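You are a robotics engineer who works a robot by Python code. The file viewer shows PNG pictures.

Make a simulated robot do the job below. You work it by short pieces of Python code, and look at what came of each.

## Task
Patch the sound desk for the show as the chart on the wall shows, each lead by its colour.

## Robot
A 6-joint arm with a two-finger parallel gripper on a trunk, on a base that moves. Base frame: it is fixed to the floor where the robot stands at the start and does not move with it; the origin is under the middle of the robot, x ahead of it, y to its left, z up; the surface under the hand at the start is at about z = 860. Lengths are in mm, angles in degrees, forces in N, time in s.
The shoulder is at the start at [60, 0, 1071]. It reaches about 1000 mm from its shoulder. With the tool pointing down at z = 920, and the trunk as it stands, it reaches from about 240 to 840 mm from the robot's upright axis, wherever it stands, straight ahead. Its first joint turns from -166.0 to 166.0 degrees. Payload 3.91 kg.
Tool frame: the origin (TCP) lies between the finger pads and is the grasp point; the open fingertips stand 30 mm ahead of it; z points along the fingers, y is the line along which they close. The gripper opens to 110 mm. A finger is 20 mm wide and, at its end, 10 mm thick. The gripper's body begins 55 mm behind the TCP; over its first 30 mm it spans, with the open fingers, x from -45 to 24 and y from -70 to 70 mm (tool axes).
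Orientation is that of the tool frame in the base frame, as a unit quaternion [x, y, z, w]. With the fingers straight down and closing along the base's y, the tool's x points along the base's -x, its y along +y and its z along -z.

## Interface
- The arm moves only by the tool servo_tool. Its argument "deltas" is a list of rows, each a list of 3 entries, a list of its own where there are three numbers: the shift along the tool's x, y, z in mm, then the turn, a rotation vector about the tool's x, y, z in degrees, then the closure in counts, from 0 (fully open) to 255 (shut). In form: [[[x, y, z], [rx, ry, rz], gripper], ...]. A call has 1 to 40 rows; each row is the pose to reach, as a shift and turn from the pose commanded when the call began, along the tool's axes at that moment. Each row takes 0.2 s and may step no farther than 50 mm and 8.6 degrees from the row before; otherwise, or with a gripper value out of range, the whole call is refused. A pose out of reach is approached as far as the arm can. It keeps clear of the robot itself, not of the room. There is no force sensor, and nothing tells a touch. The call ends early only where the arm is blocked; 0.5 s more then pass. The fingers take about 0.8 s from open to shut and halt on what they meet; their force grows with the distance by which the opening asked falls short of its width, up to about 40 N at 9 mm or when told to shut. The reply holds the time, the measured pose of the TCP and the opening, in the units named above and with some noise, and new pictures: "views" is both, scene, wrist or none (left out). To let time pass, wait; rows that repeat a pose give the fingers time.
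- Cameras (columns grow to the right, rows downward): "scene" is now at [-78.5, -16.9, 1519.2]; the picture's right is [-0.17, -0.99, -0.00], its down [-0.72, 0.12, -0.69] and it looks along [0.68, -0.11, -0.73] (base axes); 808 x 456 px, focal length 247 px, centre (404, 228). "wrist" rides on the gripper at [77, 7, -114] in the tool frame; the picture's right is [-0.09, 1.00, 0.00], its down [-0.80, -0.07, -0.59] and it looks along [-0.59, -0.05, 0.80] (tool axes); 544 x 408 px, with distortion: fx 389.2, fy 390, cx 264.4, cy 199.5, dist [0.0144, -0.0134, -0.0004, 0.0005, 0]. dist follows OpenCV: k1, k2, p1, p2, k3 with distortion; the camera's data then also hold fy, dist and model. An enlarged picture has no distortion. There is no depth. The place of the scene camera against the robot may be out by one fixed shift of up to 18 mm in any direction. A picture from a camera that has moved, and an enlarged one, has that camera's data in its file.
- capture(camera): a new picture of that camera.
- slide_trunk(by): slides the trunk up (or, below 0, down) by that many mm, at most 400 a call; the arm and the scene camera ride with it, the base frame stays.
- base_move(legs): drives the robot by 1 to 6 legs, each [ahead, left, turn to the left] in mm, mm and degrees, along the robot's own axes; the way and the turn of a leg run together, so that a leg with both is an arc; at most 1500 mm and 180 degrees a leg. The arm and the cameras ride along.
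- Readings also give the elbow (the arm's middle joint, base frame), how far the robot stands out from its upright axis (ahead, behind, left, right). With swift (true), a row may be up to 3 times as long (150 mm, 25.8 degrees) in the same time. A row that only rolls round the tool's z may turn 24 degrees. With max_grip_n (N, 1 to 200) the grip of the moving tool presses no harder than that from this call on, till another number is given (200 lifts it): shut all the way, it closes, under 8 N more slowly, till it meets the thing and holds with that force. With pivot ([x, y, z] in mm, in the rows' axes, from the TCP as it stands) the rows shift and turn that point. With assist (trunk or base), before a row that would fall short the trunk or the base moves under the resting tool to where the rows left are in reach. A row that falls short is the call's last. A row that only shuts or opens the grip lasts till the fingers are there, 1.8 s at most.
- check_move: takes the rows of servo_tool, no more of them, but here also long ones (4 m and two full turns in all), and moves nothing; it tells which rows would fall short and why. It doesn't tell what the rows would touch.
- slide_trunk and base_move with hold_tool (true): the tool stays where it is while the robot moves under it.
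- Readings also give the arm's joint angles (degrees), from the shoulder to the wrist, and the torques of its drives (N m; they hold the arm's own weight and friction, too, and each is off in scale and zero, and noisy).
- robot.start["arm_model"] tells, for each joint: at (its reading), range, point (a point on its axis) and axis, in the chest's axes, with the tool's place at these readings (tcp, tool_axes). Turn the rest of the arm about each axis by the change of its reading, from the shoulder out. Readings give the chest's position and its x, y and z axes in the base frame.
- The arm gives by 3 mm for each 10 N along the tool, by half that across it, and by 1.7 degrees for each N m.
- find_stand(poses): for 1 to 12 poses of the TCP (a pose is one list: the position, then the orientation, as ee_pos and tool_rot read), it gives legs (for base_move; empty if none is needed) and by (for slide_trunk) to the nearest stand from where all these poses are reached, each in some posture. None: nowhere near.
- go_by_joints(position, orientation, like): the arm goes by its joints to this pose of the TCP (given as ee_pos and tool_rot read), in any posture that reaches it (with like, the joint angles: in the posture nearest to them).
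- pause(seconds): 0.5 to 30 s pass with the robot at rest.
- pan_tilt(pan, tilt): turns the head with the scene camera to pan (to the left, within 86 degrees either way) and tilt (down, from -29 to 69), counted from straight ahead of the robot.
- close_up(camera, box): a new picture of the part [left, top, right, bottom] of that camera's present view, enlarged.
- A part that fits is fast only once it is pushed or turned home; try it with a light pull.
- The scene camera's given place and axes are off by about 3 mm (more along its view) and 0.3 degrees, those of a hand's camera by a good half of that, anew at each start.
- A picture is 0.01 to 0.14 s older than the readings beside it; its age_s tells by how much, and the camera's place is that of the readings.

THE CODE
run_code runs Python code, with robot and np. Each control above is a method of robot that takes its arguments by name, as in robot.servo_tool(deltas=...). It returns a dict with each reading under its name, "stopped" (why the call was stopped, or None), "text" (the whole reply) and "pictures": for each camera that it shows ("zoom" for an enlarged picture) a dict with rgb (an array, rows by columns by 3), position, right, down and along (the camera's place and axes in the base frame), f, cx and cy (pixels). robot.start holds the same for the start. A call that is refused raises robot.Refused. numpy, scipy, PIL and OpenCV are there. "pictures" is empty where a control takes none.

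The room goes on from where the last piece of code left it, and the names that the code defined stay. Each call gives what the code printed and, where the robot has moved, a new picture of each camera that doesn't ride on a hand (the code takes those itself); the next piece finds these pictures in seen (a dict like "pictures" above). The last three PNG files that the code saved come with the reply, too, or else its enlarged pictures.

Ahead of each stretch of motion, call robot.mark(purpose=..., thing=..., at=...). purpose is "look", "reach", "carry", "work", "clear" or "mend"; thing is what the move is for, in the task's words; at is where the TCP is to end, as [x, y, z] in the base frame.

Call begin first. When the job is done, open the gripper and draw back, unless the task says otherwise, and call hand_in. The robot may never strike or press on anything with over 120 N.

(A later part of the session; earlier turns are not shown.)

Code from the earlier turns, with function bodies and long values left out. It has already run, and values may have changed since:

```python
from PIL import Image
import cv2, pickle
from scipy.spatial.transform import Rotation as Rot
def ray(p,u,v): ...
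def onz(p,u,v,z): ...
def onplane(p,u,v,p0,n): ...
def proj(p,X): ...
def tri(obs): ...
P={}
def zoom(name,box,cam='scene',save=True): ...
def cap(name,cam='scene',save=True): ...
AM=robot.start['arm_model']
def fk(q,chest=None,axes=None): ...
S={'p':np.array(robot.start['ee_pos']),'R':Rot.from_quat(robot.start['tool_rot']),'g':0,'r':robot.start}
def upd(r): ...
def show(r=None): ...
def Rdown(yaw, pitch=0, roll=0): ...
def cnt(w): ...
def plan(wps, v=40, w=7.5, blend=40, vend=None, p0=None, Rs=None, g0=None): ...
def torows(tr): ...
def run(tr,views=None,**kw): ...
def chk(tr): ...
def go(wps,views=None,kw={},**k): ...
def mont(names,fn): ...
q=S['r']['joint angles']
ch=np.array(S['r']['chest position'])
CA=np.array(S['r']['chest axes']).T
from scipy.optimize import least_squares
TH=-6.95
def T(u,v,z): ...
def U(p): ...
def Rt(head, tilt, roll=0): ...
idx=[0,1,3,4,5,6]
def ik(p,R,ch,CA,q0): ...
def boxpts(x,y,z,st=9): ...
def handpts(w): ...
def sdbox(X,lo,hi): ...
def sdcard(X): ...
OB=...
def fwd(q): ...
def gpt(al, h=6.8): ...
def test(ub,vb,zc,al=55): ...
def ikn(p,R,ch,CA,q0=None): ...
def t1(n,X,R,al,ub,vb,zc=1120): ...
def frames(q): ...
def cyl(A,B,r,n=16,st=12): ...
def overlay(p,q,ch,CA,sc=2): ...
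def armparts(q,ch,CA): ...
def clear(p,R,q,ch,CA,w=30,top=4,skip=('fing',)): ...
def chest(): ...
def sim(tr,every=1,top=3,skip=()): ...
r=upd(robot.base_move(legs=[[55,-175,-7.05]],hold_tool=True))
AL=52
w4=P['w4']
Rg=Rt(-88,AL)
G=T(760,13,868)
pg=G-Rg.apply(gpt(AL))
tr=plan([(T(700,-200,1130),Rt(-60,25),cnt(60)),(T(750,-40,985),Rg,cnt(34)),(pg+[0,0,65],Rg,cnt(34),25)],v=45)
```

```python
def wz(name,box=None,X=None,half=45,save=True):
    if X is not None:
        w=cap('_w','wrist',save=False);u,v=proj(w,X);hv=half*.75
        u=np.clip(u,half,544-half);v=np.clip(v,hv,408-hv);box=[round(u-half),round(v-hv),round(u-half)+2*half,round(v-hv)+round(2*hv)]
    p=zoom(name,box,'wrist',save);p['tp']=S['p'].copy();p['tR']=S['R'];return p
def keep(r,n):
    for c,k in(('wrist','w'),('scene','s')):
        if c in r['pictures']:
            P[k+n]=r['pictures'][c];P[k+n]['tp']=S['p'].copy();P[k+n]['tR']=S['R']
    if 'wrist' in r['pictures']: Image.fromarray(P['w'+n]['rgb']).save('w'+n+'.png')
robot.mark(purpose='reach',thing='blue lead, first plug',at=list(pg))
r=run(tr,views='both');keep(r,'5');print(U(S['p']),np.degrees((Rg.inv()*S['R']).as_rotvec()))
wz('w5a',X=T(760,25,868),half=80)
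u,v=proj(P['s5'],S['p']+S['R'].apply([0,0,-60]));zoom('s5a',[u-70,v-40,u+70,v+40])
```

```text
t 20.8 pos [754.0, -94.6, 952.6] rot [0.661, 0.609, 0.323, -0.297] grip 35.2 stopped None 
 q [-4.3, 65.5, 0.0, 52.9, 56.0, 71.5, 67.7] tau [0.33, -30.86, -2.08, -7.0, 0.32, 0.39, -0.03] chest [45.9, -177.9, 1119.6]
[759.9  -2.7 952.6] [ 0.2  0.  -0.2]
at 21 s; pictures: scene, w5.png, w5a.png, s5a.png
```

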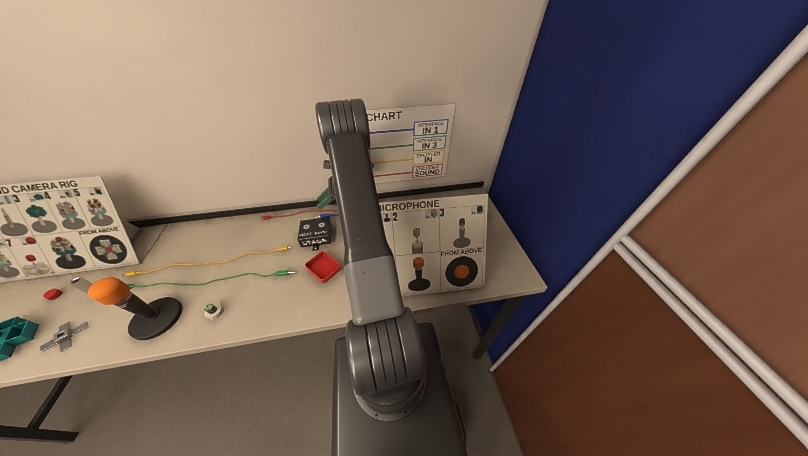

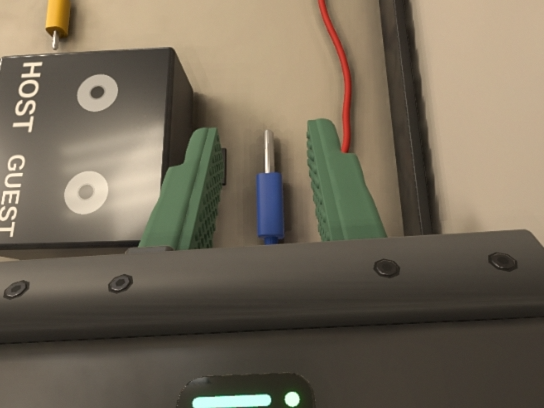

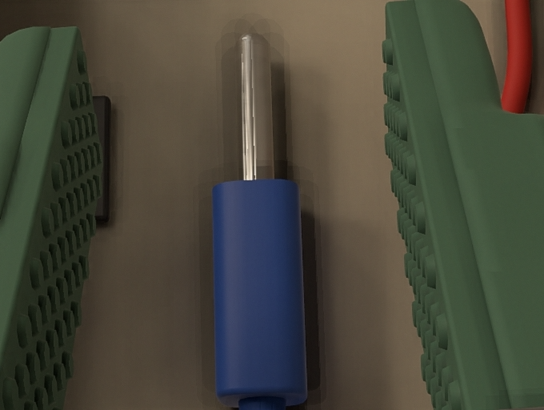

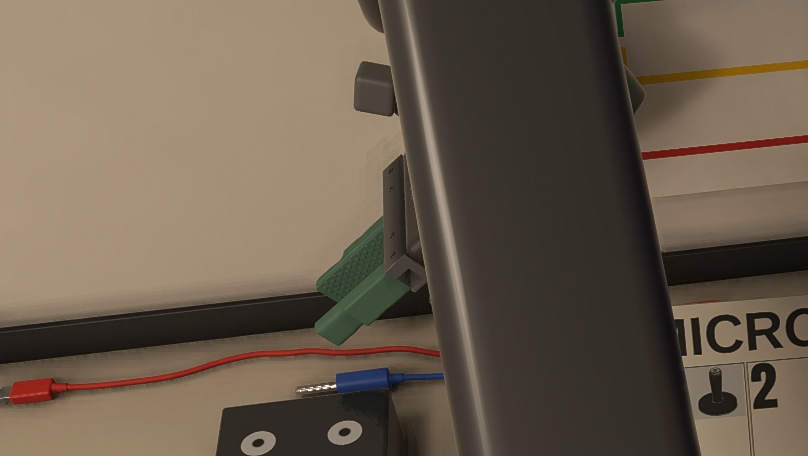

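```python
from scipy.ndimage import map_coordinates, gaussian_filter
wz('w5h',X=T(669,65,907),half=46);wz('w5g',X=T(669,10,907),half=46,save=False);wz('w5w',[340,0,544,250])
for k in('w5','w5a','w5h','w5g','w5w'): print(P[k]['position'].tolist(),np.round(P[k]['along'],4).tolist(),P[k]['f'],P[k]['cx'],P[k]['cy'])
def rays(p,uv,cal=None):
    uv=np.atleast_2d(np.array(uv,float))
    if p.get('dist') is not None:
        K=np.array([[p['f'],0,p['cx']],[0,p.get('fy',p['f']),p['cy']],[0,0,1.]]);xy=cv2.undistortPoints(uv[:,None],K,np.array(p['dist'],float))[:,0]
    else: xy=(uv-[p['cx'],p['cy']])/p['f']
    M=np.array([p['right'],p['down'],p['along']],float).T
    d=np.c_[xy,np.ones(len(xy))]@M.T
    return np.array(p['position'],float),d/np.linalg.norm(d,axis=1)[:,None]
def corr(p,cal):
    M=np.array([p['right'],p['down'],p['along']],float).T;u,_,vt=np.linalg.svd(M);M=u@vt
    q=dict(p);q['position']=np.array(p['position'])+M@cal[:3];M2=M@Rot.from_rotvec(np.radians(cal[3:6])).as_matrix()
    q['right'],q['down'],q['along']=M2.T;return q
def ring_edges(p,X,r0=11,rng=3.5,n=72,it=3):
    g=gaussian_filter(p['rgb'].astype(float).mean(2),0.8);X=np.array(X,float);t=np.linspace(0,2*np.pi,n,endpoint=False);E=np.c_[np.cos(t),np.sin(t),0*t]
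    for k in range(it):
        rr=np.linspace(r0-rng,r0+rng,141);uv=proj(p,(X+E[:,None]*rr[None,:,None]).reshape(-1,3)).reshape(n,-1,2)
        ok=(uv[...,0].min(1)>1)&(uv[...,1].min(1)>1)&(uv[...,0].max(1)<g.shape[1]-2)&(uv[...,1].max(1)<g.shape[0]-2)
        pr=map_coordinates(g,[uv[...,1],uv[...,0]],order=1);gr=-np.gradient(gaussian_filter(pr,(0,2)),axis=1);j=gr.argmax(1)
        rj=[]
        for i in range(n):
            w=np.clip(gr[i]-.5*gr[i,j[i]],0,None)*(abs(np.arange(141)-j[i])<25);rj.append((w@rr)/max(w.sum(),1e-9))
        Q=X+E*np.array(rj)[:,None];Q=Q[ok]
        s=least_squares(lambda x:np.hypot(Q[:,0]-x[0],Q[:,1]-x[1])-x[2],[X[0],X[1],r0],loss='cauchy',f_scale=.15)
        X[:2]=s.x[:2];r0=s.x[2];rng=max(1.5,rng*.6)
    good=abs(s.fun)<.3
    return proj(p,Q[good]),X,r0,good.sum()
SV=dict(HOST=65,GUEST=10,IN1=-100,IN2=-150,IN3=-200,MAIN=-250,PHONES=-300,DATA=-350,OUT=-430,IN=-480,SOUND=-580)
OBS=[]
for view,pic,nm in[(2,'w2a','HOST'),(2,'w2a','GUEST'),(2,'w2b','IN1'),(2,'w2b','IN2'),(2,'w2b','IN3'),(2,'w2b','MAIN'),(3,'w3h','IN1'),(3,'w3h','IN2'),(3,'w3h','IN3'),(3,'w3b','MAIN'),(3,'w3c','PHONES'),(3,'w3c','DATA'),(3,'w3g','OUT'),(3,'w3g','IN'),(3,'w3e','SOUND'),(5,'w5h','HOST'),(5,'w5g','GUEST')]:
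    uv,X,r0,k=ring_edges(P[pic],T(669.5,SV[nm],907.5));print(view,nm,np.round(U(X),2).tolist(),round(r0,2),k);OBS.append((view,pic,nm,uv))
```

```text
[757.0, -138.1, 1084.3] [-0.031, 0.2674, -0.9631] 389.2 264.4 199.5
[757.0, -138.1, 1084.3] [-0.031, 0.2674, -0.9631] 1324.3 239.5 270.7
[757.0, -138.1, 1084.3] [-0.031, 0.2674, -0.9631] 2308.9 1262.2 847.8
[757.0, -138.1, 1084.3] [-0.031, 0.2674, -0.9631] 2311.0 1329.0 257.9
[757.0, -138.1, 1084.3] [-0.031, 0.2674, -0.9631] 641.3 81.5 326.5
2 HOST [669.31, 66.64, 907.5] 11.06 72
2 GUEST [669.24, 11.55, 907.5] 11.09 72
2 IN1 [669.03, -100.75, 907.5] 11.13 72
2 IN2 [668.96, -150.7, 907.5] 11.08 72
2 IN3 [668.89, -200.52, 907.5] 11.07 72
2 MAIN [668.81, -250.32, 907.5] 11.06 72
3 IN1 [671.01, -100.23, 907.5] 11.16 72
3 IN2 [670.89, -150.44, 907.5] 11.11 72
3 IN3 [670.77, -200.54, 907.5] 11.1 72
3 MAIN [670.57, -250.68, 907.5] 11.09 72
3 PHONES [670.57, -300.54, 907.5] 11.08 72
3 DATA [670.45, -350.44, 907.5] 11.03 72
3 OUT [670.27, -430.43, 907.5] 11.06 72
3 IN [670.16, -480.27, 907.5] 11.06 72
3 SOUND [669.9, -579.86, 907.5] 11.05 72
5 HOST [669.44, 63.55, 907.5] 10.87 72
5 GUEST [669.18, 9.16, 907.5] 10.94 72
at 21 s; pictures: w5h.png, w5w.png
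```

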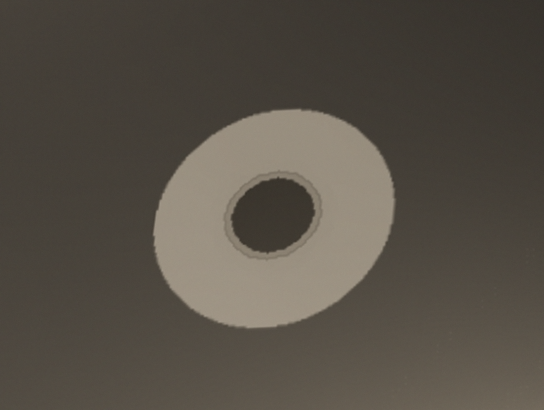

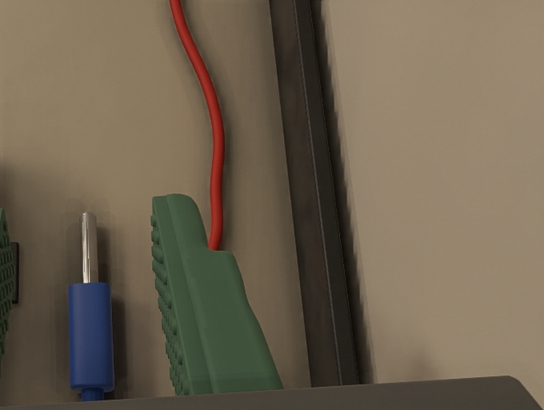

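```python
def ba(OBS,verbose=True):
    views=sorted({o[0] for o in OBS},key=str);nv=len(views)
    def unpack(x): return x[:6],x[6:10],x[10],x[11:].reshape(nv,6)
    def sock(row,nm): 
        return Rot.from_euler('z',TH+row[3],degrees=True).apply([669.5+row[0],SV[nm]+row[1],907+row[2]])
    def f(x):
        cal,row,bias,vp=unpack(x);res=[]
        for view,pic,nm,uv in OBS:
            p=corr(P[pic],cal+vp[views.index(view)]);o,d=rays(p,uv[::4]);X=sock(row,nm);t=(X[2]-o[2])/d[:,2];Q=o+d*t[:,None]
            px=t.mean()/p['f']
            res.append((np.hypot(*(Q-X)[:,:2].T)-11-bias*px)/(px*.5+.03))
        return np.r_[np.concatenate(res),cal[:3]/1.5,cal[3:]/.17,(vp/[.4,.4,.4,.07,.07,.07]).ravel(),bias/.5]
    s=least_squares(f,np.zeros(11+6*nv),loss='soft_l1');cal,row,bias,vp=unpack(s.x)
    sd=np.sqrt(np.diag(np.linalg.inv(s.jac.T@s.jac)))
    if verbose:
        with np.printoptions(precision=2): print('cal',cal,'sd',sd[:6],'\nrow',row,'sd',sd[6:10],'bias',round(bias,2),'rms',np.sqrt(np.mean(s.fun**2)).round(2),'\n',vp)
    return cal,{k:sock(row,k) for k in SV},dict(zip(views,vp))
CAL,SOCK,VP=ba(OBS)
def C(n,v=None): return corr(P[n],CAL+(VP[v] if v in VP else 0))
print('tip',tri([(C('w2a',2),277,339),(C('w5a',5),253,32)]));X,_=tri([(C('w2a',2),277,339),(C('w5a',5),253,32)]);print(U(X))
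c=C('w5a',5)
for z in(867,868,869): print(z,U(onz(c,253,32,z)),U(onz(c,213,184,z)),U(onz(c,298,182,z)),U(onz(c,218,397,z)),U(onz(c,307,395,z)))
c=C('w5w',5)
print('lip bottom',U(onz(c,270,2,860)),U(onz(c,311,385,860)))
for z in(875,880,885):print(z,'lip top',U(onz(c,295,2,z)),U(onz(c,342,384,z)),U(onz(c,311,2,z)),U(onz(c,360,383,z)))
print('boxcorner',U(onz(C('w5',5),174,47,907)),U(onz(C('w5',5),194,95,860)))
```

```text
cal [ 1.29  0.2  -0.46  0.22 -0.19 -0.17] sd [1.04 0.85 1.5  0.12 0.09 0.12] 
row [-0.55 -0.47  0.25  0.  ] sd [0.96 1.96 1.44 0.13] bias 0.19 rms 1.12 
 [[ 0.16 -0.47  5.17  0.01 -0.11 -0.05]
 [ 0.04  0.26 -0.15 -0.    0.06 -0.01]
 [-0.12  0.1  -0.41  0.02 -0.01  0.04]]
tip (array([758.5, -35.1, 869.7]), [0.45, 0.45])
[757.2  56.9 869.7]
867 [757.3  58.6 867. ] [749.8  30.  867. ] [764.7  29.8 867. ] [750.4  -7.6 867. ] [765.3  -7.6 867. ]
868 [757.3  58.1 868. ] [749.9  29.7 868. ] [764.7  29.5 868. ] [750.5  -7.8 868. ] [765.3  -7.8 868. ]
869 [757.4  57.7 869. ] [750.   29.3 869. ] [764.7  29.1 869. ] [750.6  -7.9 869. ] [765.3  -8.  869. ]
lip bottom [833.5 152.6 860. ] [833.3  -7.5 860. ]
875 lip top [838.6 138.6 875. ] [838.9  -9.9 875. ] [844.6 138.2 875. ] [844.5  -9.8 875. ]
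880 lip top [837.  134.2 880. ] [837.2 -10.8 880. ] [842.8 133.8 880. ] [842.8 -10.6 880. ]
885 lip top [835.3 129.8 885. ] [835.6 -11.7 885. ] [841.  129.4 885. ] [841.  -11.5 885. ]
boxcorner [709.   90.2 907. ] [708.3  88.7 860. ]
at 21 s; pictures: none, as the robot has not moved
```

```python
def ba(OBS,verbose=True,sp=.6,sr=.1):
    views=sorted({o[0] for o in OBS},key=str);nv=len(views)
    def unpack(x): return x[:6],x[6:10],x[10],x[11:].reshape(nv,6)
    def sock(row,nm): 
        return Rot.from_euler('z',TH+row[3],degrees=True).apply([669.5+row[0],SV[nm]+row[1],907+row[2]])
    def f(x):
        cal,row,bias,vp=unpack(x);res=[]
        for view,pic,nm,uv in OBS:
            p=corr(P[pic],cal+vp[views.index(view)]);o,d=rays(p,uv[::4]);X=sock(row,nm);t=(X[2]-o[2])/d[:,2];Q=o+d*t[:,None]
            px=t.mean()/p['f']
            res.append((np.hypot(*(Q-X)[:,:2].T)-11-bias*px)/(px*.8+.08))
        return np.r_[np.concatenate(res),cal[:3]/1.5,cal[3:]/.17,(vp/[sp,sp,sp,sr,sr,sr]).ravel(),bias/.5]
    s=least_squares(f,np.zeros(11+6*nv));cal,row,bias,vp=unpack(s.x)
    sd=np.sqrt(np.diag(np.linalg.inv(s.jac.T@s.jac)))
    if verbose:
        with np.printoptions(precision=2): print('cal',cal,'sd',sd[:6],'\nrow',row,'sd',sd[6:10],'bias',round(bias,2),'rms',np.sqrt(np.mean(s.fun**2)).round(2),'\n',vp)
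    return cal,{k:sock(row,k) for k in SV},dict(zip(views,vp))
CAL,SOCK,VP=ba(OBS)
for k in('w2','w2a','w2b','w3','w3h','w3c','w3e'): print(k,P[k]['position'].tolist(),np.round(P[k]['along'],4).tolist(),P[k]['f'],P[k]['cx'],P[k]['cy'])
X,e=tri([(C('w2a',2),277,339),(C('w5a',5),253,32)]);print(U(X),e)
wz('w5f',[290,105,381,173]);wz('w5f2',[160,110,251,178])
def totool(p):
    q=dict(p);Ri=p['tR'].inv();q['position']=Ri.apply(np.array(p['position'])-p['tp'])
    for k in('right','down','along'): q[k]=Ri.apply(p[k])
    return q
print({k:np.round(totool(P['w5f'])[k],4).tolist() for k in('position','right','down','along')})
for nm in('w5f','w5f2'):
    im=P[nm]['rgb'].copy();c=totool(P[nm]);h=S['r']['grip_width']/2
    for s_ in(-1,1):
        for x in(-10,10):
            for y in(h,h+10):
                u,v=proj(c,[x,s_*y,30]);cv2.circle(im,(int(u),int(v)),2,(255,0,0),-1)
    Image.fromarray(im).save(nm+'.png')
Image.fromarray(P['w3i']['rgb']).save('w3i.png')
```

```text
cal [ 0.36 -0.67 -0.33  0.11 -0.12 -0.25] sd [0.91 0.84 1.37 0.12 0.09 0.11] 
row [-1.92 -1.9   1.21  0.13] sd [0.89 1.73 1.33 0.12] bias 0.16 rms 0.62 
 [[ 0.08 -0.98  2.77 -0.03 -0.02 -0.04]
 [ 0.54  0.61 -1.55  0.01  0.09 -0.03]
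 [-0.56  0.26 -1.27  0.06 -0.11 -0.02]]
w2 [551.4, -74.0, 1319.3] [0.5831, -0.1202, -0.8035] 389.2 264.4 199.5
w2a [551.4, -74.0, 1319.3] [0.5831, -0.1202, -0.8035] 1327.0 48.9 644.0
w2b [551.4, -74.0, 1319.3] [0.5831, -0.1202, -0.8035] 923.0 625.3 472.4
w3 [496.4, -421.7, 1333.2] [0.5808, -0.125, -0.8044] 389.2 264.4 199.5
w3h [496.4, -421.7, 1333.2] [0.5808, -0.125, -0.8044] 1477.7 -512.4 734.5
w3c [496.4, -421.7, 1333.2] [0.5808, -0.125, -0.8044] 2332.0 86.0 1042.7
w3e [496.4, -421.7, 1333.2] [0.5808, -0.125, -0.8044] 2336.2 1402.5 953.8
[755.8  57.2 870.9] [0.3, 0.3]
{'position': [77.3263, 6.6653, -114.9885], 'right': [-0.0886, 0.996, 0.0007], 'down': [-0.7973, -0.0705, -0.5995], 'along': [-0.597, -0.0536, 0.8005]}
at 21 s; pictures: w5f.png, w5f2.png, w3i.png
```

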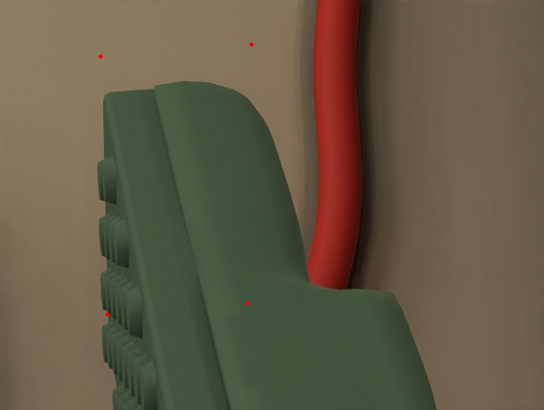

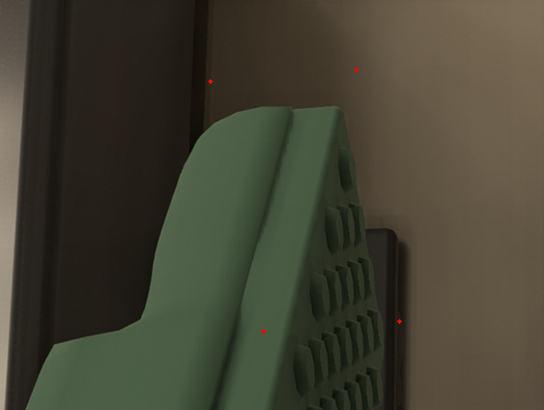

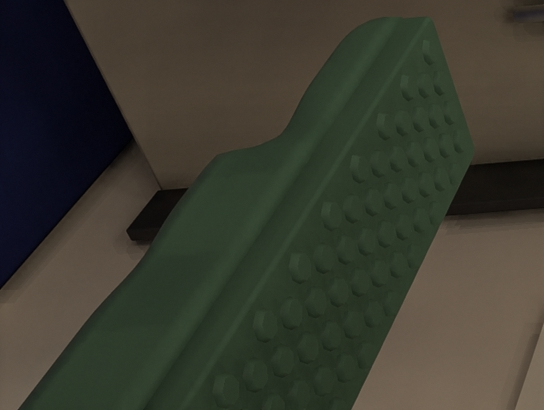

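```python
with np.printoptions(precision=2):
  for i in range(6):
    r=robot.pause(seconds=0.5);w=robot.capture(camera='wrist')['pictures']['wrist']
    _,t,Rm=fk(r['joint angles']);CA=np.array(r['chest axes']).T
    print(r['t'],r['ee_pos'],r['tool_rot'],w['position'],np.round(w['along'],4).tolist(),r['joint angles'],r['chest position'],r['joint torques'],CA@t+r['chest position'],r['grip_width'])
```

```text
21.3 [754.0, -94.5, 952.7] [0.661, 0.61, 0.322, -0.296] [ 757.  -138.1 1084.4] [-0.031, 0.2672, -0.9632] [-4.3, 65.5, 0.0, 52.9, 56.0, 71.5, 67.8] [45.9, -177.8, 1119.6] [0.15, -30.33, -1.97, -7.18, 0.33, 0.33, 0.02] [753.82 -93.34 952.97] 35.2
21.8 [754.0, -94.5, 952.7] [0.661, 0.61, 0.322, -0.296] [ 757.  -138.1 1084.4] [-0.031, 0.2672, -0.9632] [-4.3, 65.5, 0.0, 52.9, 56.0, 71.5, 67.8] [45.9, -177.8, 1119.6] [0.26, -30.35, -2.01, -7.14, 0.33, 0.35, 0.01] [753.82 -93.34 952.97] 35.2
22.3 [754.0, -94.5, 952.7] [0.661, 0.61, 0.322, -0.296] [ 757.  -138.1 1084.4] [-0.0311, 0.2672, -0.9632] [-4.3, 65.5, 0.0, 52.9, 56.0, 71.5, 67.8] [45.9, -177.8, 1119.6] [0.25, -30.58, -2.04, -7.11, 0.33, 0.32, 0.02] [753.82 -93.34 952.97] 35.2
22.9 [754.0, -94.5, 952.7] [0.661, 0.61, 0.322, -0.296] [ 757.  -138.  1084.4] [-0.031, 0.2672, -0.9632] [-4.3, 65.5, 0.0, 52.9, 56.0, 71.5, 67.8] [45.9, -177.8, 1119.6] [0.3, -30.35, -2.05, -7.14, 0.32, 0.32, 0.01] [753.82 -93.34 952.97] 35.2
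23.4 [754.0, -94.5, 952.7] [0.661, 0.61, 0.322, -0.296] [ 757.  -138.  1084.4] [-0.031, 0.2672, -0.9632] [-4.3, 65.5, 0.0, 52.9, 56.0, 71.5, 67.8] [45.9, -177.8, 1119.6] [0.27, -30.26, -2.03, -7.16, 0.34, 0.32, 0.02] [753.82 -93.34 952.97] 35.2
23.9 [754.0, -94.5, 952.7] [0.661, 0.61, 0.322, -0.296] [ 757.  -138.  1084.4] [-0.031, 0.2673, -0.9632] [-4.3, 65.5, 0.0, 52.9, 56.0, 71.5, 67.8] [45.9, -177.8, 1119.6] [0.25, -30.34, -1.93, -7.12, 0.34, 0.33, 0.03] [753.82 -93.34 952.97] 35.2
at 24 s; pictures: scene
```

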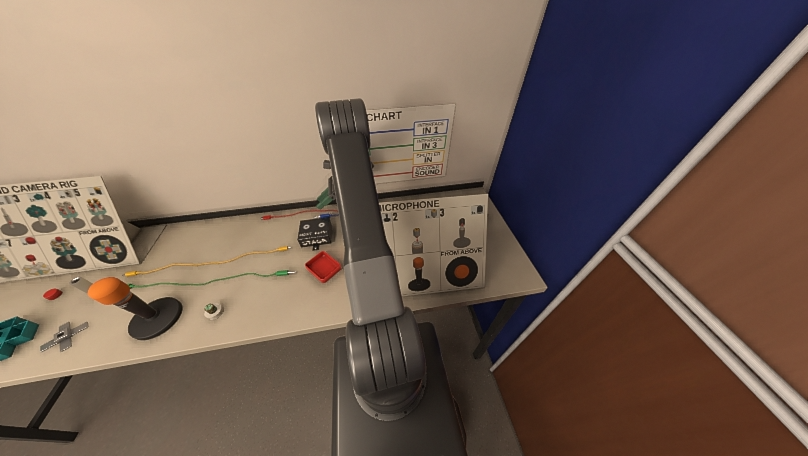

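```python
reads={'w0':([337.7,-353.0,1180.3],[0.001,1.0,0.0,-0.001]),'w1':([427.7,291.4,1200.3],[0.001,1.0,-0.001,-0.001]),'w2':([629.4,-89.6,1202.1],[0.057,0.998,0.0,0.001]),'w3':([572.3,-437.8,1217.6],[0.064,0.998,0.001,0.0]),'w4':([571.4,-439.6,1267.3],[0.065,0.998,0.001,0.001]),'w5':([754.0,-94.6,952.6],[0.661,0.609,0.323,-0.297])}
EX=[]
for k,(p,qq) in reads.items():
    P[k]['tp']=np.array(p);P[k]['tR']=Rot.from_quat(qq);c=totool(P[k]);Rc=Rot.from_matrix(np.array([c['right'],c['down'],c['along']]).T);EX.append((c['position'],Rc))
RC=Rot.concatenate([e[1] for e in EX]).mean();PC=np.array([77.,7,-114.3])
with np.printoptions(precision=2):
    for e in EX: print(e[0],np.degrees((RC.inv()*e[1]).as_rotvec()))
    print(np.mean([e[0] for e in EX],0),RC.as_matrix().T*100)
def tc(p):
    q=dict(P[p] if isinstance(p,str) else p);q['position']=PC.copy();q['right'],q['down'],q['along']=RC.as_matrix().T;return q
def shift(p,d):
    q=dict(p);q['position']=p['position']+np.array(d);return q
with np.printoptions(precision=2):
    print('near corner',tri([(shift(tc('w3i'),[0,55.05,0]),430,17),(shift(tc('w5f2'),[0,17.6,0]),343,107)]))
    print('stud',tri([(shift(tc('w3i'),[0,55.05,0]),427,52),(shift(tc('w5f2'),[0,17.6,0]),346,168)]))
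    print('step',tri([(shift(tc('w3i'),[0,55.05,0]),219,155),(shift(tc('w5f2'),[0,17.6,0]),54,345)]))
    for y in(-55.05,-55.5,-56):print(y,onplane(tc('w3i'),430,17,[0,y,0],[0,1,0]),onplane(tc('w3i'),474,157,[0,y,0],[0,1,0]),onplane(tc('w3i'),352,409,[0,y,0],[0,1,0]),onplane(tc('w3i'),220,372,[0,y,0],[0,1,0]))
    print('R near corner',tri([(shift(tc('c2'),[0,-55.05,0]),152,90),(shift(tc('w5f'),[0,-17.6,0]),105,94)]))
```

```text
[  77.64    5.24 -115.54] [0.05 0.04 0.03]
[  76.74    7.02 -114.26] [-0.07  0.04 -0.03]
[  79.03    6.63 -117.36] [ 0.12 -0.07 -0.08]
[  77.35    6.5  -115.58] [0.07 0.04 0.16]
[  77.62    7.01 -115.03] [ 0.12  0.02 -0.1 ]
[  77.33    6.67 -114.99] [-0.29 -0.07  0.01]
[  77.62    6.51 -115.46] [[ -8.77  99.61  -0.02]
 [-80.03  -7.06 -59.54]
 [-59.31  -5.21  80.34]]
near corner (array([ 8.61, -0.45, 29.28]), [0.02, 0.02])
stud (array([ 6.37, -0.16, 24.67]), [0.01, 0.01])
step (array([  8.37, -14.76,   1.3 ]), [0.01, 0.01])
-55.05 [  9.12 -55.05  28.26] [-10.36 -55.05  27.58] [ -9.85 -55.05 -18.81] [  8.35 -55.05 -33.29]
-55.5 [  8.63 -55.5   29.29] [-11.   -55.5   28.61] [-10.48 -55.5  -18.12] [  7.85 -55.5  -32.7 ]
-56 [  8.08 -56.    30.44] [-11.7  -56.    29.75] [-11.18 -56.   -17.35] [  7.29 -56.   -32.05]
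R near corner (array([ 8.09,  0.73, 29.94]), [0.08, 0.08])
at 24 s; pictures: none, as the robot has not moved
```

```python
PC=np.array([78.2,6.9,-113.9]);ZT=905.;US=669.5
def SKP(nm,z=0): return T(US,SV[nm],ZT+z)
def camat(p,tp=None,tR=None):
    q=dict(P[p] if isinstance(p,str) else p);tp=S['p'] if tp is None else tp;tR=S['R'] if tR is None else tR
    q['position']=tp+tR.apply(PC);q['right'],q['down'],q['along']=(tR*RC).as_matrix().T;return q
def wz(name,box=None,X=None,half=46,save=True):
    if X is not None:
        u,v=proj(camat('w5'),X);hv=half*.75
        u=np.clip(u,half,544-half);v=np.clip(v,hv,408-hv);box=[round(u-half),round(v-hv),round(u-half)+2*half,round(v-hv)+int(2*hv)]
    return zoom(name,box,'wrist',save)
def locate(names,apply=True,sr=.25,tag='L',half=46,minpts=20):
    obs=[]
    for nm in names:
        wz(tag+nm,X=SKP(nm),half=half,save=False);c=camat(tag+nm)
        try: uv,X,r0,k=ring_edges(c,SKP(nm),rng=4.5,it=4)
        except Exception as e: print(nm,'fail');continue
        print(' ',nm,'seen at',np.round(U(X)-[US,SV[nm],ZT],2)[:2].tolist(),'r',round(r0,2),'n',k)
        if k>=minpts and abs(r0-11)<.6: obs.append((tag+nm,nm,uv))
    cp=S['p']+S['R'].apply(PC)
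    def pose(x):
        R=Rot.from_rotvec(np.radians(x[3:]))*S['R'];return S['p']+x[:3],R
    def f(x):
        res=[]
        for pic,nm,uv in obs:
            o,d=rays(camat(pic,*pose(x)),uv);X=SKP(nm);t=(X[2]-o[2])/d[:,2];Q=o+d*t[:,None]
            res.append((np.hypot(*(Q-X)[:,:2].T)-11-.15*t.mean()/P[pic]['f'])/.15)
        return np.r_[np.concatenate(res),x[:3]/3,x[3:]/sr]
    s=least_squares(f,np.zeros(6));sd=np.sqrt(np.diag(np.linalg.inv(s.jac.T@s.jac)))
    with np.printoptions(precision=2): print('locate d',U(s.x[:3]),'rot',U(s.x[3:]),'sd',sd,'rms mm',round(.15*np.sqrt(np.mean(s.fun**2)),3))
    if apply: S['p'],S['R']=pose(s.x)
    return obs
def upd(r):
    S['mp']=np.array(r['ee_pos'],float);S['mR']=Rot.from_quat(r['tool_rot']);S['r']=r;return r
def show(r=None):
    r=r or S['r']
    print('t',r['t'],'est',U(S['p']),'read-est',U(S['mp']-S['p']),U(np.degrees((S['mR']*S['R'].inv()).as_rotvec())),'grip',r['grip_width'],'stopped',r['stopped'],'\n q',r['joint angles'],'tau',r['joint torques'],'chest z',r['chest position'][2])
def run(tr,views=None,**kw):
    while tr:
        part,tr=tr[:40],tr[40:]
        if views and not tr: kw['views']=views
        r=upd(robot.servo_tool(deltas=torows(part),**kw));S['g']=part[-1][2]
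        if r['stopped']: print('STOP',r['text']);S['p'],S['R']=S['mp'].copy(),S['mR'];break
        S['p'],S['R']=part[-1][0].copy(),part[-1][1]
    show(r);return r
upd(r)
locate(['HOST','GUEST'])
c=camat('w5a');z=867.5
A=[U(onz(c,u,v,z)) for u,v in[(253,32),(213,184),(298,182),(218,397),(307,395)]]
with np.printoptions(precision=2): print(np.array(A))
c=camat('w5w');print('lip',U(onz(c,270,2,860)),U(onz(c,311,385,860)),'box',U(onz(camat('w5'),174,47,905)),U(onz(camat('w5'),194,95,860)))
for k in('stage','intf','spl','enc'):
    lo,hi=OB[k];OB[k]=((609,lo[1],860),(709.5,hi[1],905))
OB['stage']=((609,-20,860),(709.5,95,905));OB['intf']=((609,-380,860),(709.5,-70,905));OB['wall']=((845,-900,0),(900,1500,2000));OB['lip']=((834,-720,860),(850,1400,890))
uc=np.mean([a[0] for a in A[1:]]);vf=(A[1][1]+A[2][1])/2
Rg=Rt(-88.5,AL);pg=T(uc+6,vf-23,867.5)-Rg.apply(gpt(AL,6.5))
tr=plan([(pg+[0,0,25],Rg,cnt(36),25),(pg,Rg,cnt(36),12)]);sim(tr,1,top=5)
```

```text
HOST seen at [-1.15, 2.63] r 11.07 n 72
  GUEST seen at [-1.33, 2.28] r 11.1 n 72
locate d [ 0.59 -1.8  -1.48] rot [0.15 0.03 0.1 ] sd [0.19 0.15 0.43 0.14 0.15 0.08] rms mm 0.037
[[758.    57.99 867.5 ]
 [750.63  29.67 867.5 ]
 [765.28  29.48 867.5 ]
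 [751.17  -7.5  867.5 ]
 [765.83  -7.54 867.5 ]]
lip [833.9 151.8 860. ] [833.3  -7.3 860. ] box [709.5  90.6 905. ] [709.5  88.1 860. ]
0 [761.  -5. 945.] e=0 [-4. 67. 52. 56. 72. 67.] [(14, 'fend', 'wall'), (25, 'body', 'wall'), (27, 'fing', 'stage'), (33, 'wr6', 'wall'), (37, 'fore', 'wall')]
1 [763.  -7. 929.] e=0 [-4. 68. 52. 57. 71. 66.] [(12, 'fend', 'wall'), (22, 'body', 'intf'), (24, 'body', 'wall'), (25, 'fing', 'stage'), (32, 'wr6', 'wall')]
2 [764.  -9. 911.] e=0 [-4. 70. 51. 57. 70. 65.] [(5, 'body', 'intf'), (9, 'fend', 'wall'), (21, 'fing', 'stage'), (23, 'body', 'lip'), (23, 'body', 'wall')]
3 [765.  -9. 898.] e=0 [-3. 71. 51. 57. 70. 65.] [(2, 'body', 'intf'), (8, 'fend', 'wall'), (12, 'fing', 'table'), (14, 'body', 'lip'), (21, 'fing', 'stage')]
4 [765.  -9. 890.] e=0 [-3. 72. 50. 57. 70. 64.] [(2, 'body', 'intf'), (4, 'fing', 'table'), (8, 'fend', 'wall'), (13, 'body', 'lip'), (21, 'fing', 'stage')]
5 [765.  -9. 887.] e=0 [-3. 72. 50. 57. 69. 64.] [(1, 'fing', 'table'), (2, 'body', 'intf'), (7, 'fend', 'wall'), (12, 'body', 'lip'), (21, 'fing', 'stage')]
at 24 s; pictures: 074_zoom.png, 075_zoom.png
```

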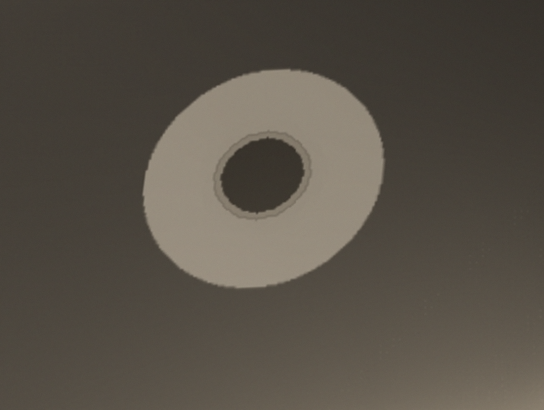

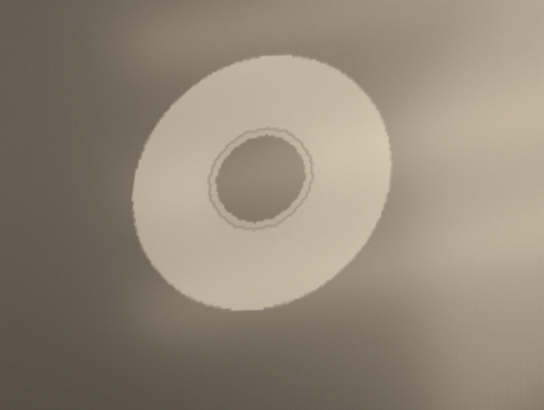

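```python
robot.mark(purpose='reach',thing='blue lead, first plug',at=list(pg))
r=run(tr,views='both');keep(r,'6')
wz('w6a',[185,60,365,260])
u,v=proj(P['s6'],S['p']+S['R'].apply([0,0,-20]));zoom('s6a',[u-67,v-38,u+67,v+38])
```

```text
t 25.3 est [764.6  -9.3 887.3] read-est [-0.3  1.6  2.2] [-0.1  0.1  0.1] grip 35.2 stopped None 
 q [-3.6, 71.9, 0.0, 50.8, 57.3, 69.2, 64.1] tau [0.23, -31.76, -2.04, -6.57, 0.39, 0.29, 0.0] chest z 1119.6
at 25 s; pictures: scene, w6.png, w6a.png, s6a.png
```

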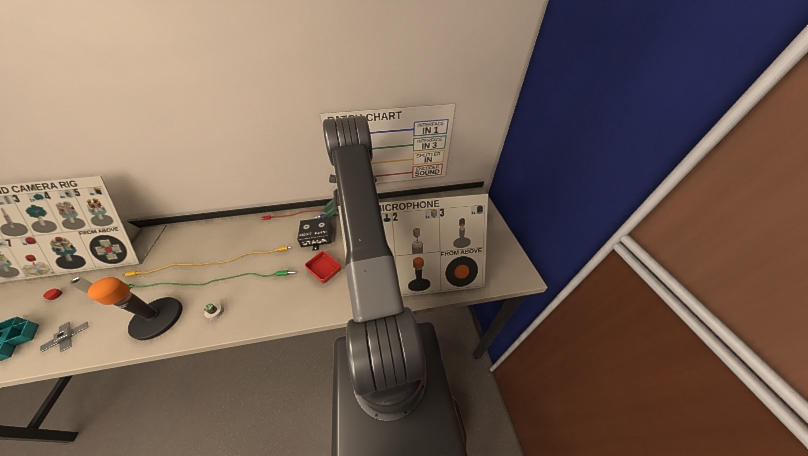

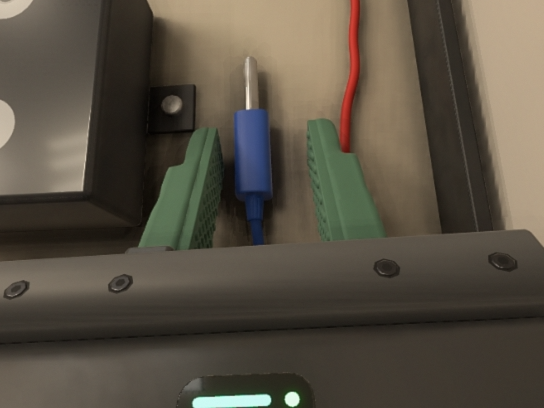

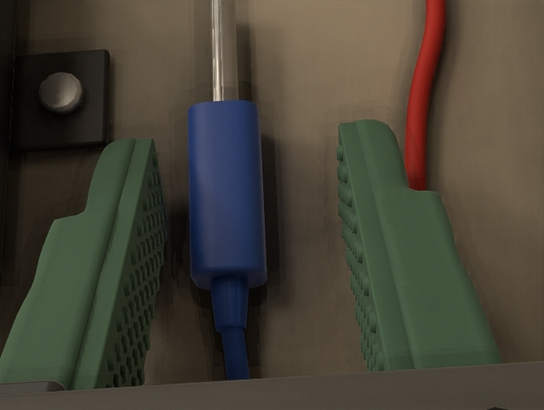

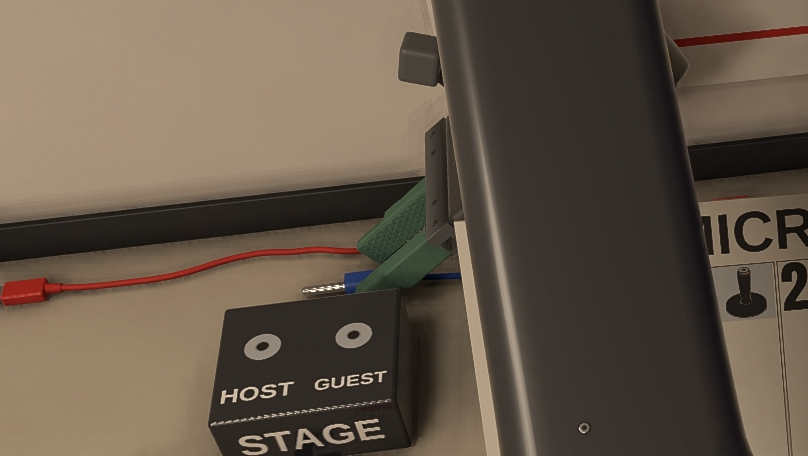

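```python
wz('w6b',[200,45,300,215]);c=camat('w6a');z=867.5
with np.printoptions(precision=2):
    print(np.array([U(onz(c,u,v,z)) for u,v in[(188,106),(259,104),(191,277),(267,274)]]))
    print('red',np.array([U(onz(P['w2'],u,v,862)) for u,v in[(370,138),(330,141),(300,140),(270,136),(240,131),(200,138)]]))
    print('red6',U(onz(c,416,185,862)),U(onz(c,420,100,862)))
```

```text
[[751.25  31.21 867.5 ]
 [766.25  30.7  867.5 ]
 [751.57  -6.39 867.5 ]
 [766.68  -6.5  867.5 ]]
red [[ 805.47  111.07  862.  ]
 [ 805.65   59.13  862.  ]
 [ 801.01   19.88  862.  ]
 [ 792.05  -18.97  862.  ]
 [ 781.82  -57.14  862.  ]
 [ 787.67 -110.52  862.  ]]
red6 [798.13  12.89 862.  ] [800.59  32.35 862.  ]
at 25 s; pictures: w6b.png
```

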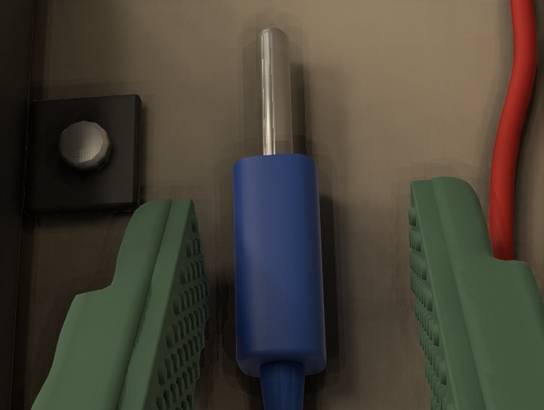

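```python
robot.mark(purpose='reach',thing='blue lead, first plug',at=list(pg))
r=run([(S['p'],S['R'],215),(S['p'],S['R'],255)],views='wrist');keep(r,'7')
wz('w7a',[215,45,315,120]);wz('w7b',[215,135,315,210])
```

```text
t 26.5 est [764.6  -9.3 887.3] read-est [-0.6  1.1  2.1] [-0.1  0.2 -0.1] grip 13.9 stopped None 
 q [-3.7, 71.9, 0.0, 50.8, 57.2, 69.2, 64.3] tau [0.24, -31.48, -2.03, -6.61, 0.37, 0.39, 0.02] chest z 1119.6
at 27 s; pictures: scene, w7.png, w7a.png, w7b.png
```

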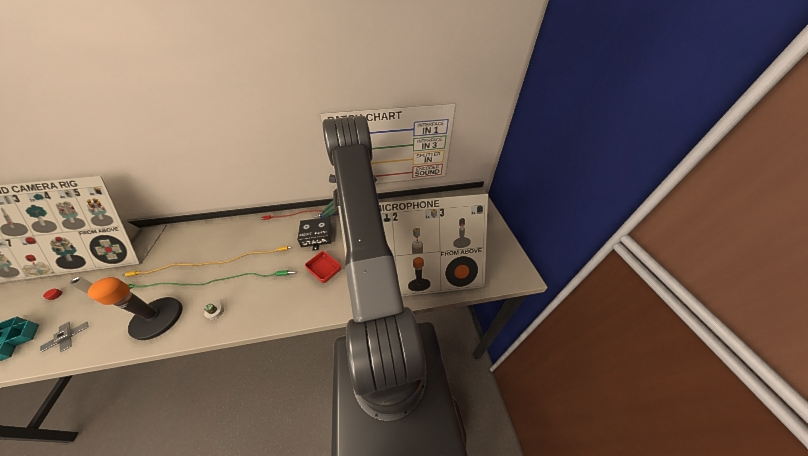

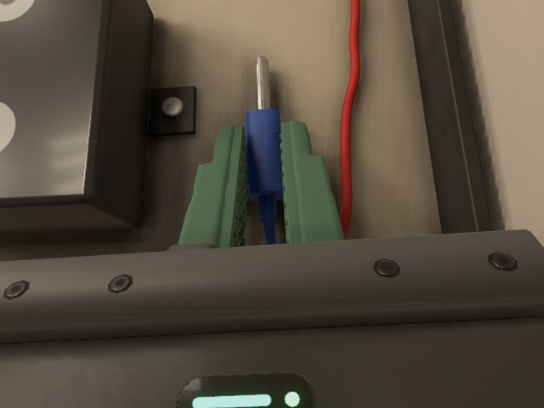

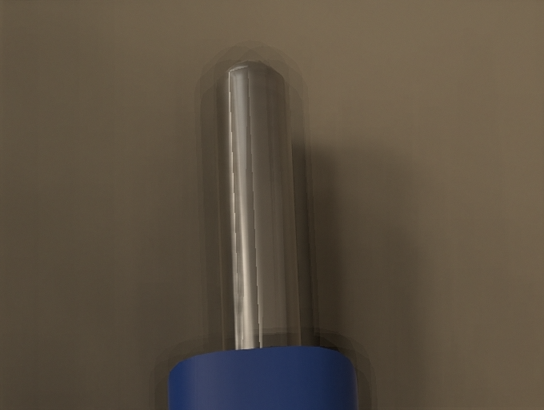

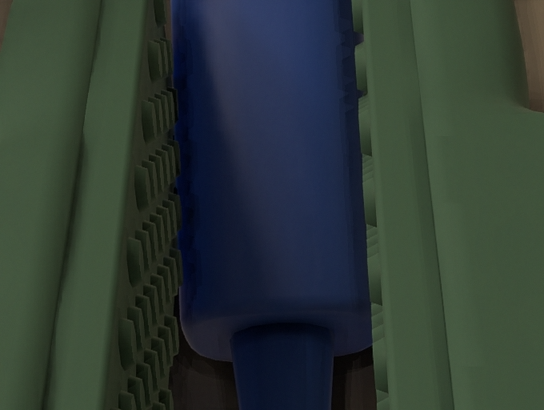

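```python
def unit(a): a=np.array(a,float);return a/np.linalg.norm(a)
def intool(X): return S['R'].inv().apply(np.array(X)-S['p'])
H={}
def drawplug(name,sc=2,sock=None):
    c=tc(name);im=cv2.resize(P[name]['rgb'],None,fx=sc,fy=sc,interpolation=cv2.INTER_CUBIC)
    im=np.clip(im*1.35,0,255).astype(np.uint8);F,d=H['F'],H['d']
    for A,B,r_ in[(F-d*H['L'],F,H['D']/2),(F,F+d*(H['l']-H['e']*.3),H['e']/2)]:
        uv=(proj(c,cyl(A,B,r_,n=48))*sc).astype(np.int32);cv2.polylines(im,[cv2.convexHull(uv)],True,(0,255,255),1)
    u,v=proj(c,F+d*H['l'])*sc;cv2.circle(im,(int(u),int(v)),2,(255,0,0),-1)
    if sock is not None:
        t=np.linspace(0,2*np.pi,60);uv=(proj(camat(name),SKP(sock)+11*np.c_[np.cos(t),np.sin(t),0*t])*sc).astype(np.int32);cv2.polylines(im,[uv],True,(255,255,0),1)
    Image.fromarray(im).save(name+'.png')
ca,cb=camat('w7a'),camat('w7b');z=867.5
tip=onz(ca,255,92,z);fr=(onz(ca,168,385,z)+onz(ca,357,375,z))/2;re=(onz(cb,181,322,z)+onz(cb,372,315,z))/2
with np.printoptions(precision=2): print(U(tip),U(fr),U(re),intool(tip),intool(fr),intool(re))
d=unit(intool(tip)-intool(re));H.update(F=intool(fr),d=d,L=38,D=15,l=29,e=6.35)
drawplug('w7a');drawplug('w7b');print(d*100)
def upright(head):
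    R=Rt(head,AL-90);a=R.apply(H['d']);ax=np.cross(a,[0,0,-1]);return Rot.from_rotvec(unit(ax)*np.arcsin(np.linalg.norm(ax)))*R
def over(nm,h,R): return SKP(nm,h)-R.apply(H['F']+H['d']*H['l'])
Ri=upright(-90);ph=over('HOST',12,Ri);print(U(ph))
tr=plan([(T(762,10,935),Rt(-89,48),255,25),(T(752,105,1035),Rt(-90,0),255,30),(ph+[0,0,35]+T(8,8,0),Ri,255,30),(ph,Ri,255,15)]);sim(tr,2,top=3);chk(tr)
```

```text
[763.97  55.14 867.5 ] [763.85  28.96 867.5 ] [763.97  -6.19 867.5 ] [24.02  1.02 62.98] [ 7.91  0.21 42.36] [-13.73  -0.6   14.67]
[61.5  2.6 78.8]
[670.3  84.8 984.2]
0 [764.  -7. 894.] e=0 [-4. 72. 51. 57. 69. 65.] [(1, 'body', 'intf'), (7, 'fing', 'table'), (9, 'fend', 'wall')]
2 [762.  11. 932.] e=0 [-7. 66. 53. 52. 67. 71.] [(20, 'fend', 'wall'), (26, 'body', 'wall'), (33, 'body', 'intf')]
4 [759.  39. 965.] e=0 [-14.  61.  54.  38.  62.  85.] [(30, 'body', 'wall'), (45, 'fend', 'wall'), (47, 'wr6', 'wall')]
6 [756.  68. 996.] e=0 [-21.  58.  53.  19.  64. 103.] [(33, 'body', 'wall'), (47, 'wr6', 'wall'), (53, 'wr7', 'wall')]
8 [ 752.   96. 1026.] e=0 [-28.  59.  48.   3.  72. 117.] [(38, 'body', 'wall'), (46, 'wr6', 'wall'), (57, 'wr7', 'wall')]
10 [ 730.  101. 1030.] e=0 [-33.  60.  48. -10.  79. 125.] [(59, 'body', 'wall'), (65, 'wr6', 'wall'), (78, 'wr7', 'wall')]
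12 [ 701.   97. 1024.] e=0 [-37.  61.  51. -20.  85. 131.] [(87, 'body', 'wall'), (88, 'fing', 'stage'), (91, 'wr6', 'wall')]
14 [ 678.   91. 1012.] e=0 [-40.  63.  54. -27.  90. 136.] [(76, 'fing', 'stage'), (109, 'body', 'wall'), (113, 'wr6', 'wall')]
16 [671.  86. 988.] e=0 [-40.  64.  56. -27.  87. 138.] [(53, 'fing', 'stage'), (98, 'fing', 'table'), (116, 'body', 'wall')]
17 [670.  85. 984.] e=0 [-40.  65.  57. -27.  87. 138.] [(49, 'fing', 'stage'), (94, 'fing', 'table'), (115, 'body', 'stage')]
every row is in reach
at 27 s; pictures: scene, w7a.png, w7b.png
```

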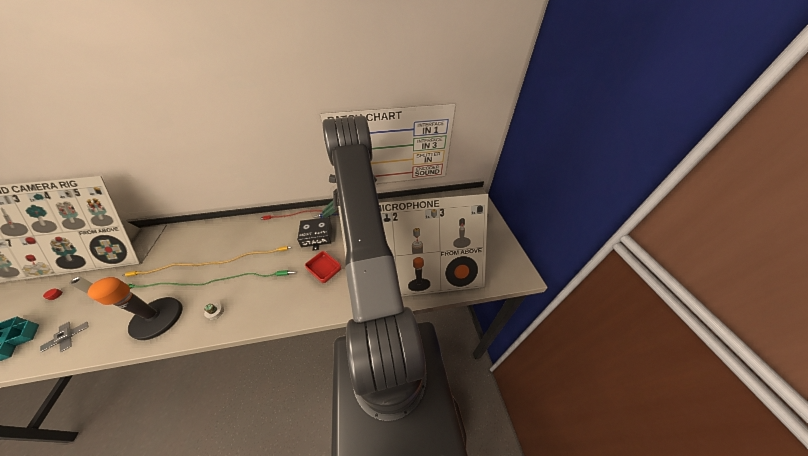

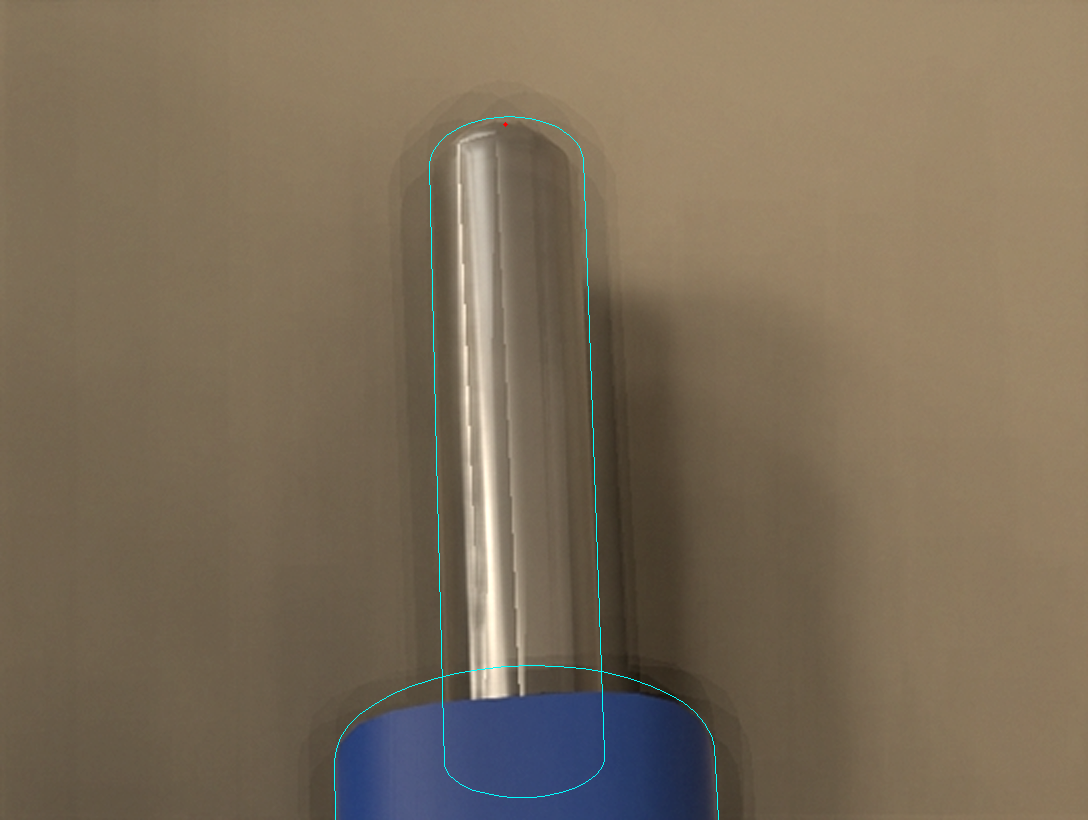

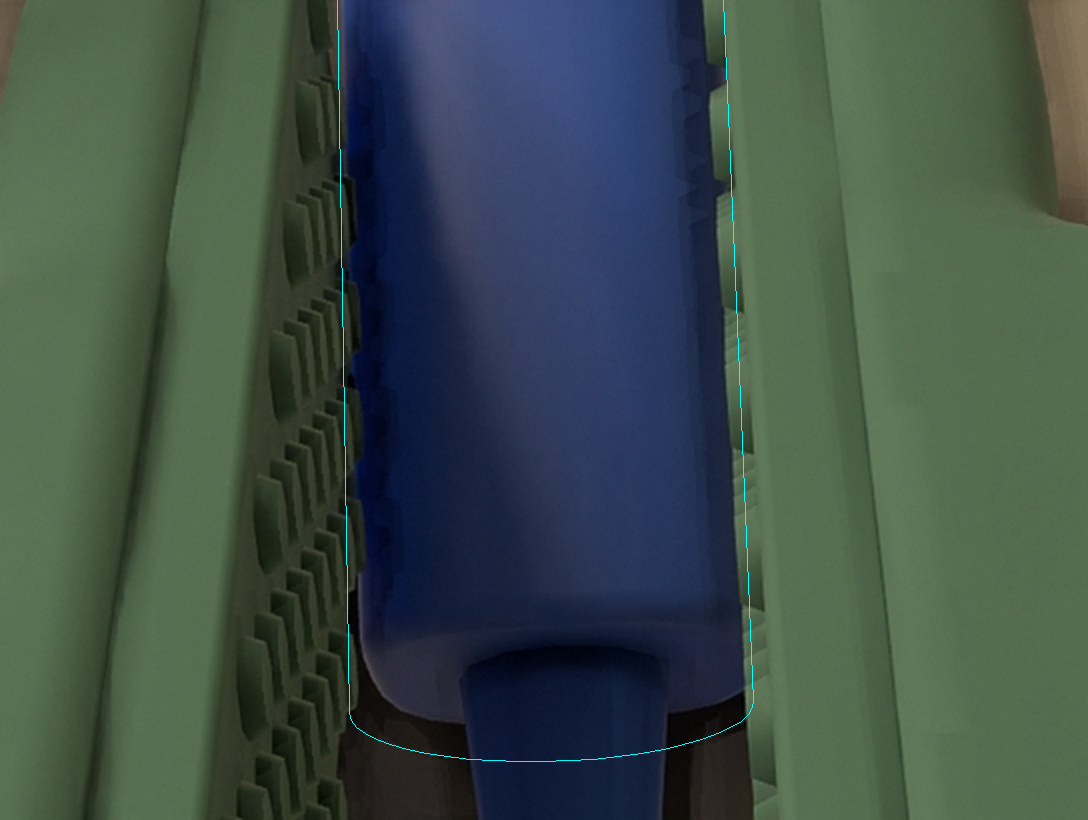

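```python
H['F']=H['F']-H['d']*0.8;H['l']=29.3
ph=over('HOST',12,Ri)
tr=plan([(T(764.6,5,935),Rt(-88.7,49),255,25),(T(752,105,1035),Rt(-90,0),255,30),(ph+[0,0,35]+T(8,8,0),Ri,255,30),(ph,Ri,255,15)])
robot.mark(purpose='carry',thing='blue lead to STAGE HOST',at=list(ph))
r=run(tr,views='both');keep(r,'8')
wz('w8a',[215,15,315,90]);wz('w8b',[215,45,315,120],save=False);drawplug('w8b');drawplug('w8a',sock='HOST')
```

```text
t 30.9 est [670.3  84.8 983.7] read-est [ 0.5  3.2 -0.6] [-0.3  0.1 -0.2] grip 13.9 stopped None 
 q [-40.4, 65.0, 0.0, 55.6, -27.4, 87.7, 137.8] tau [0.08, -30.72, -2.01, -6.92, -1.23, 0.57, 0.01] chest z 1118.5
at 31 s; pictures: scene, w8.png, w8b.png, w8a.png
```

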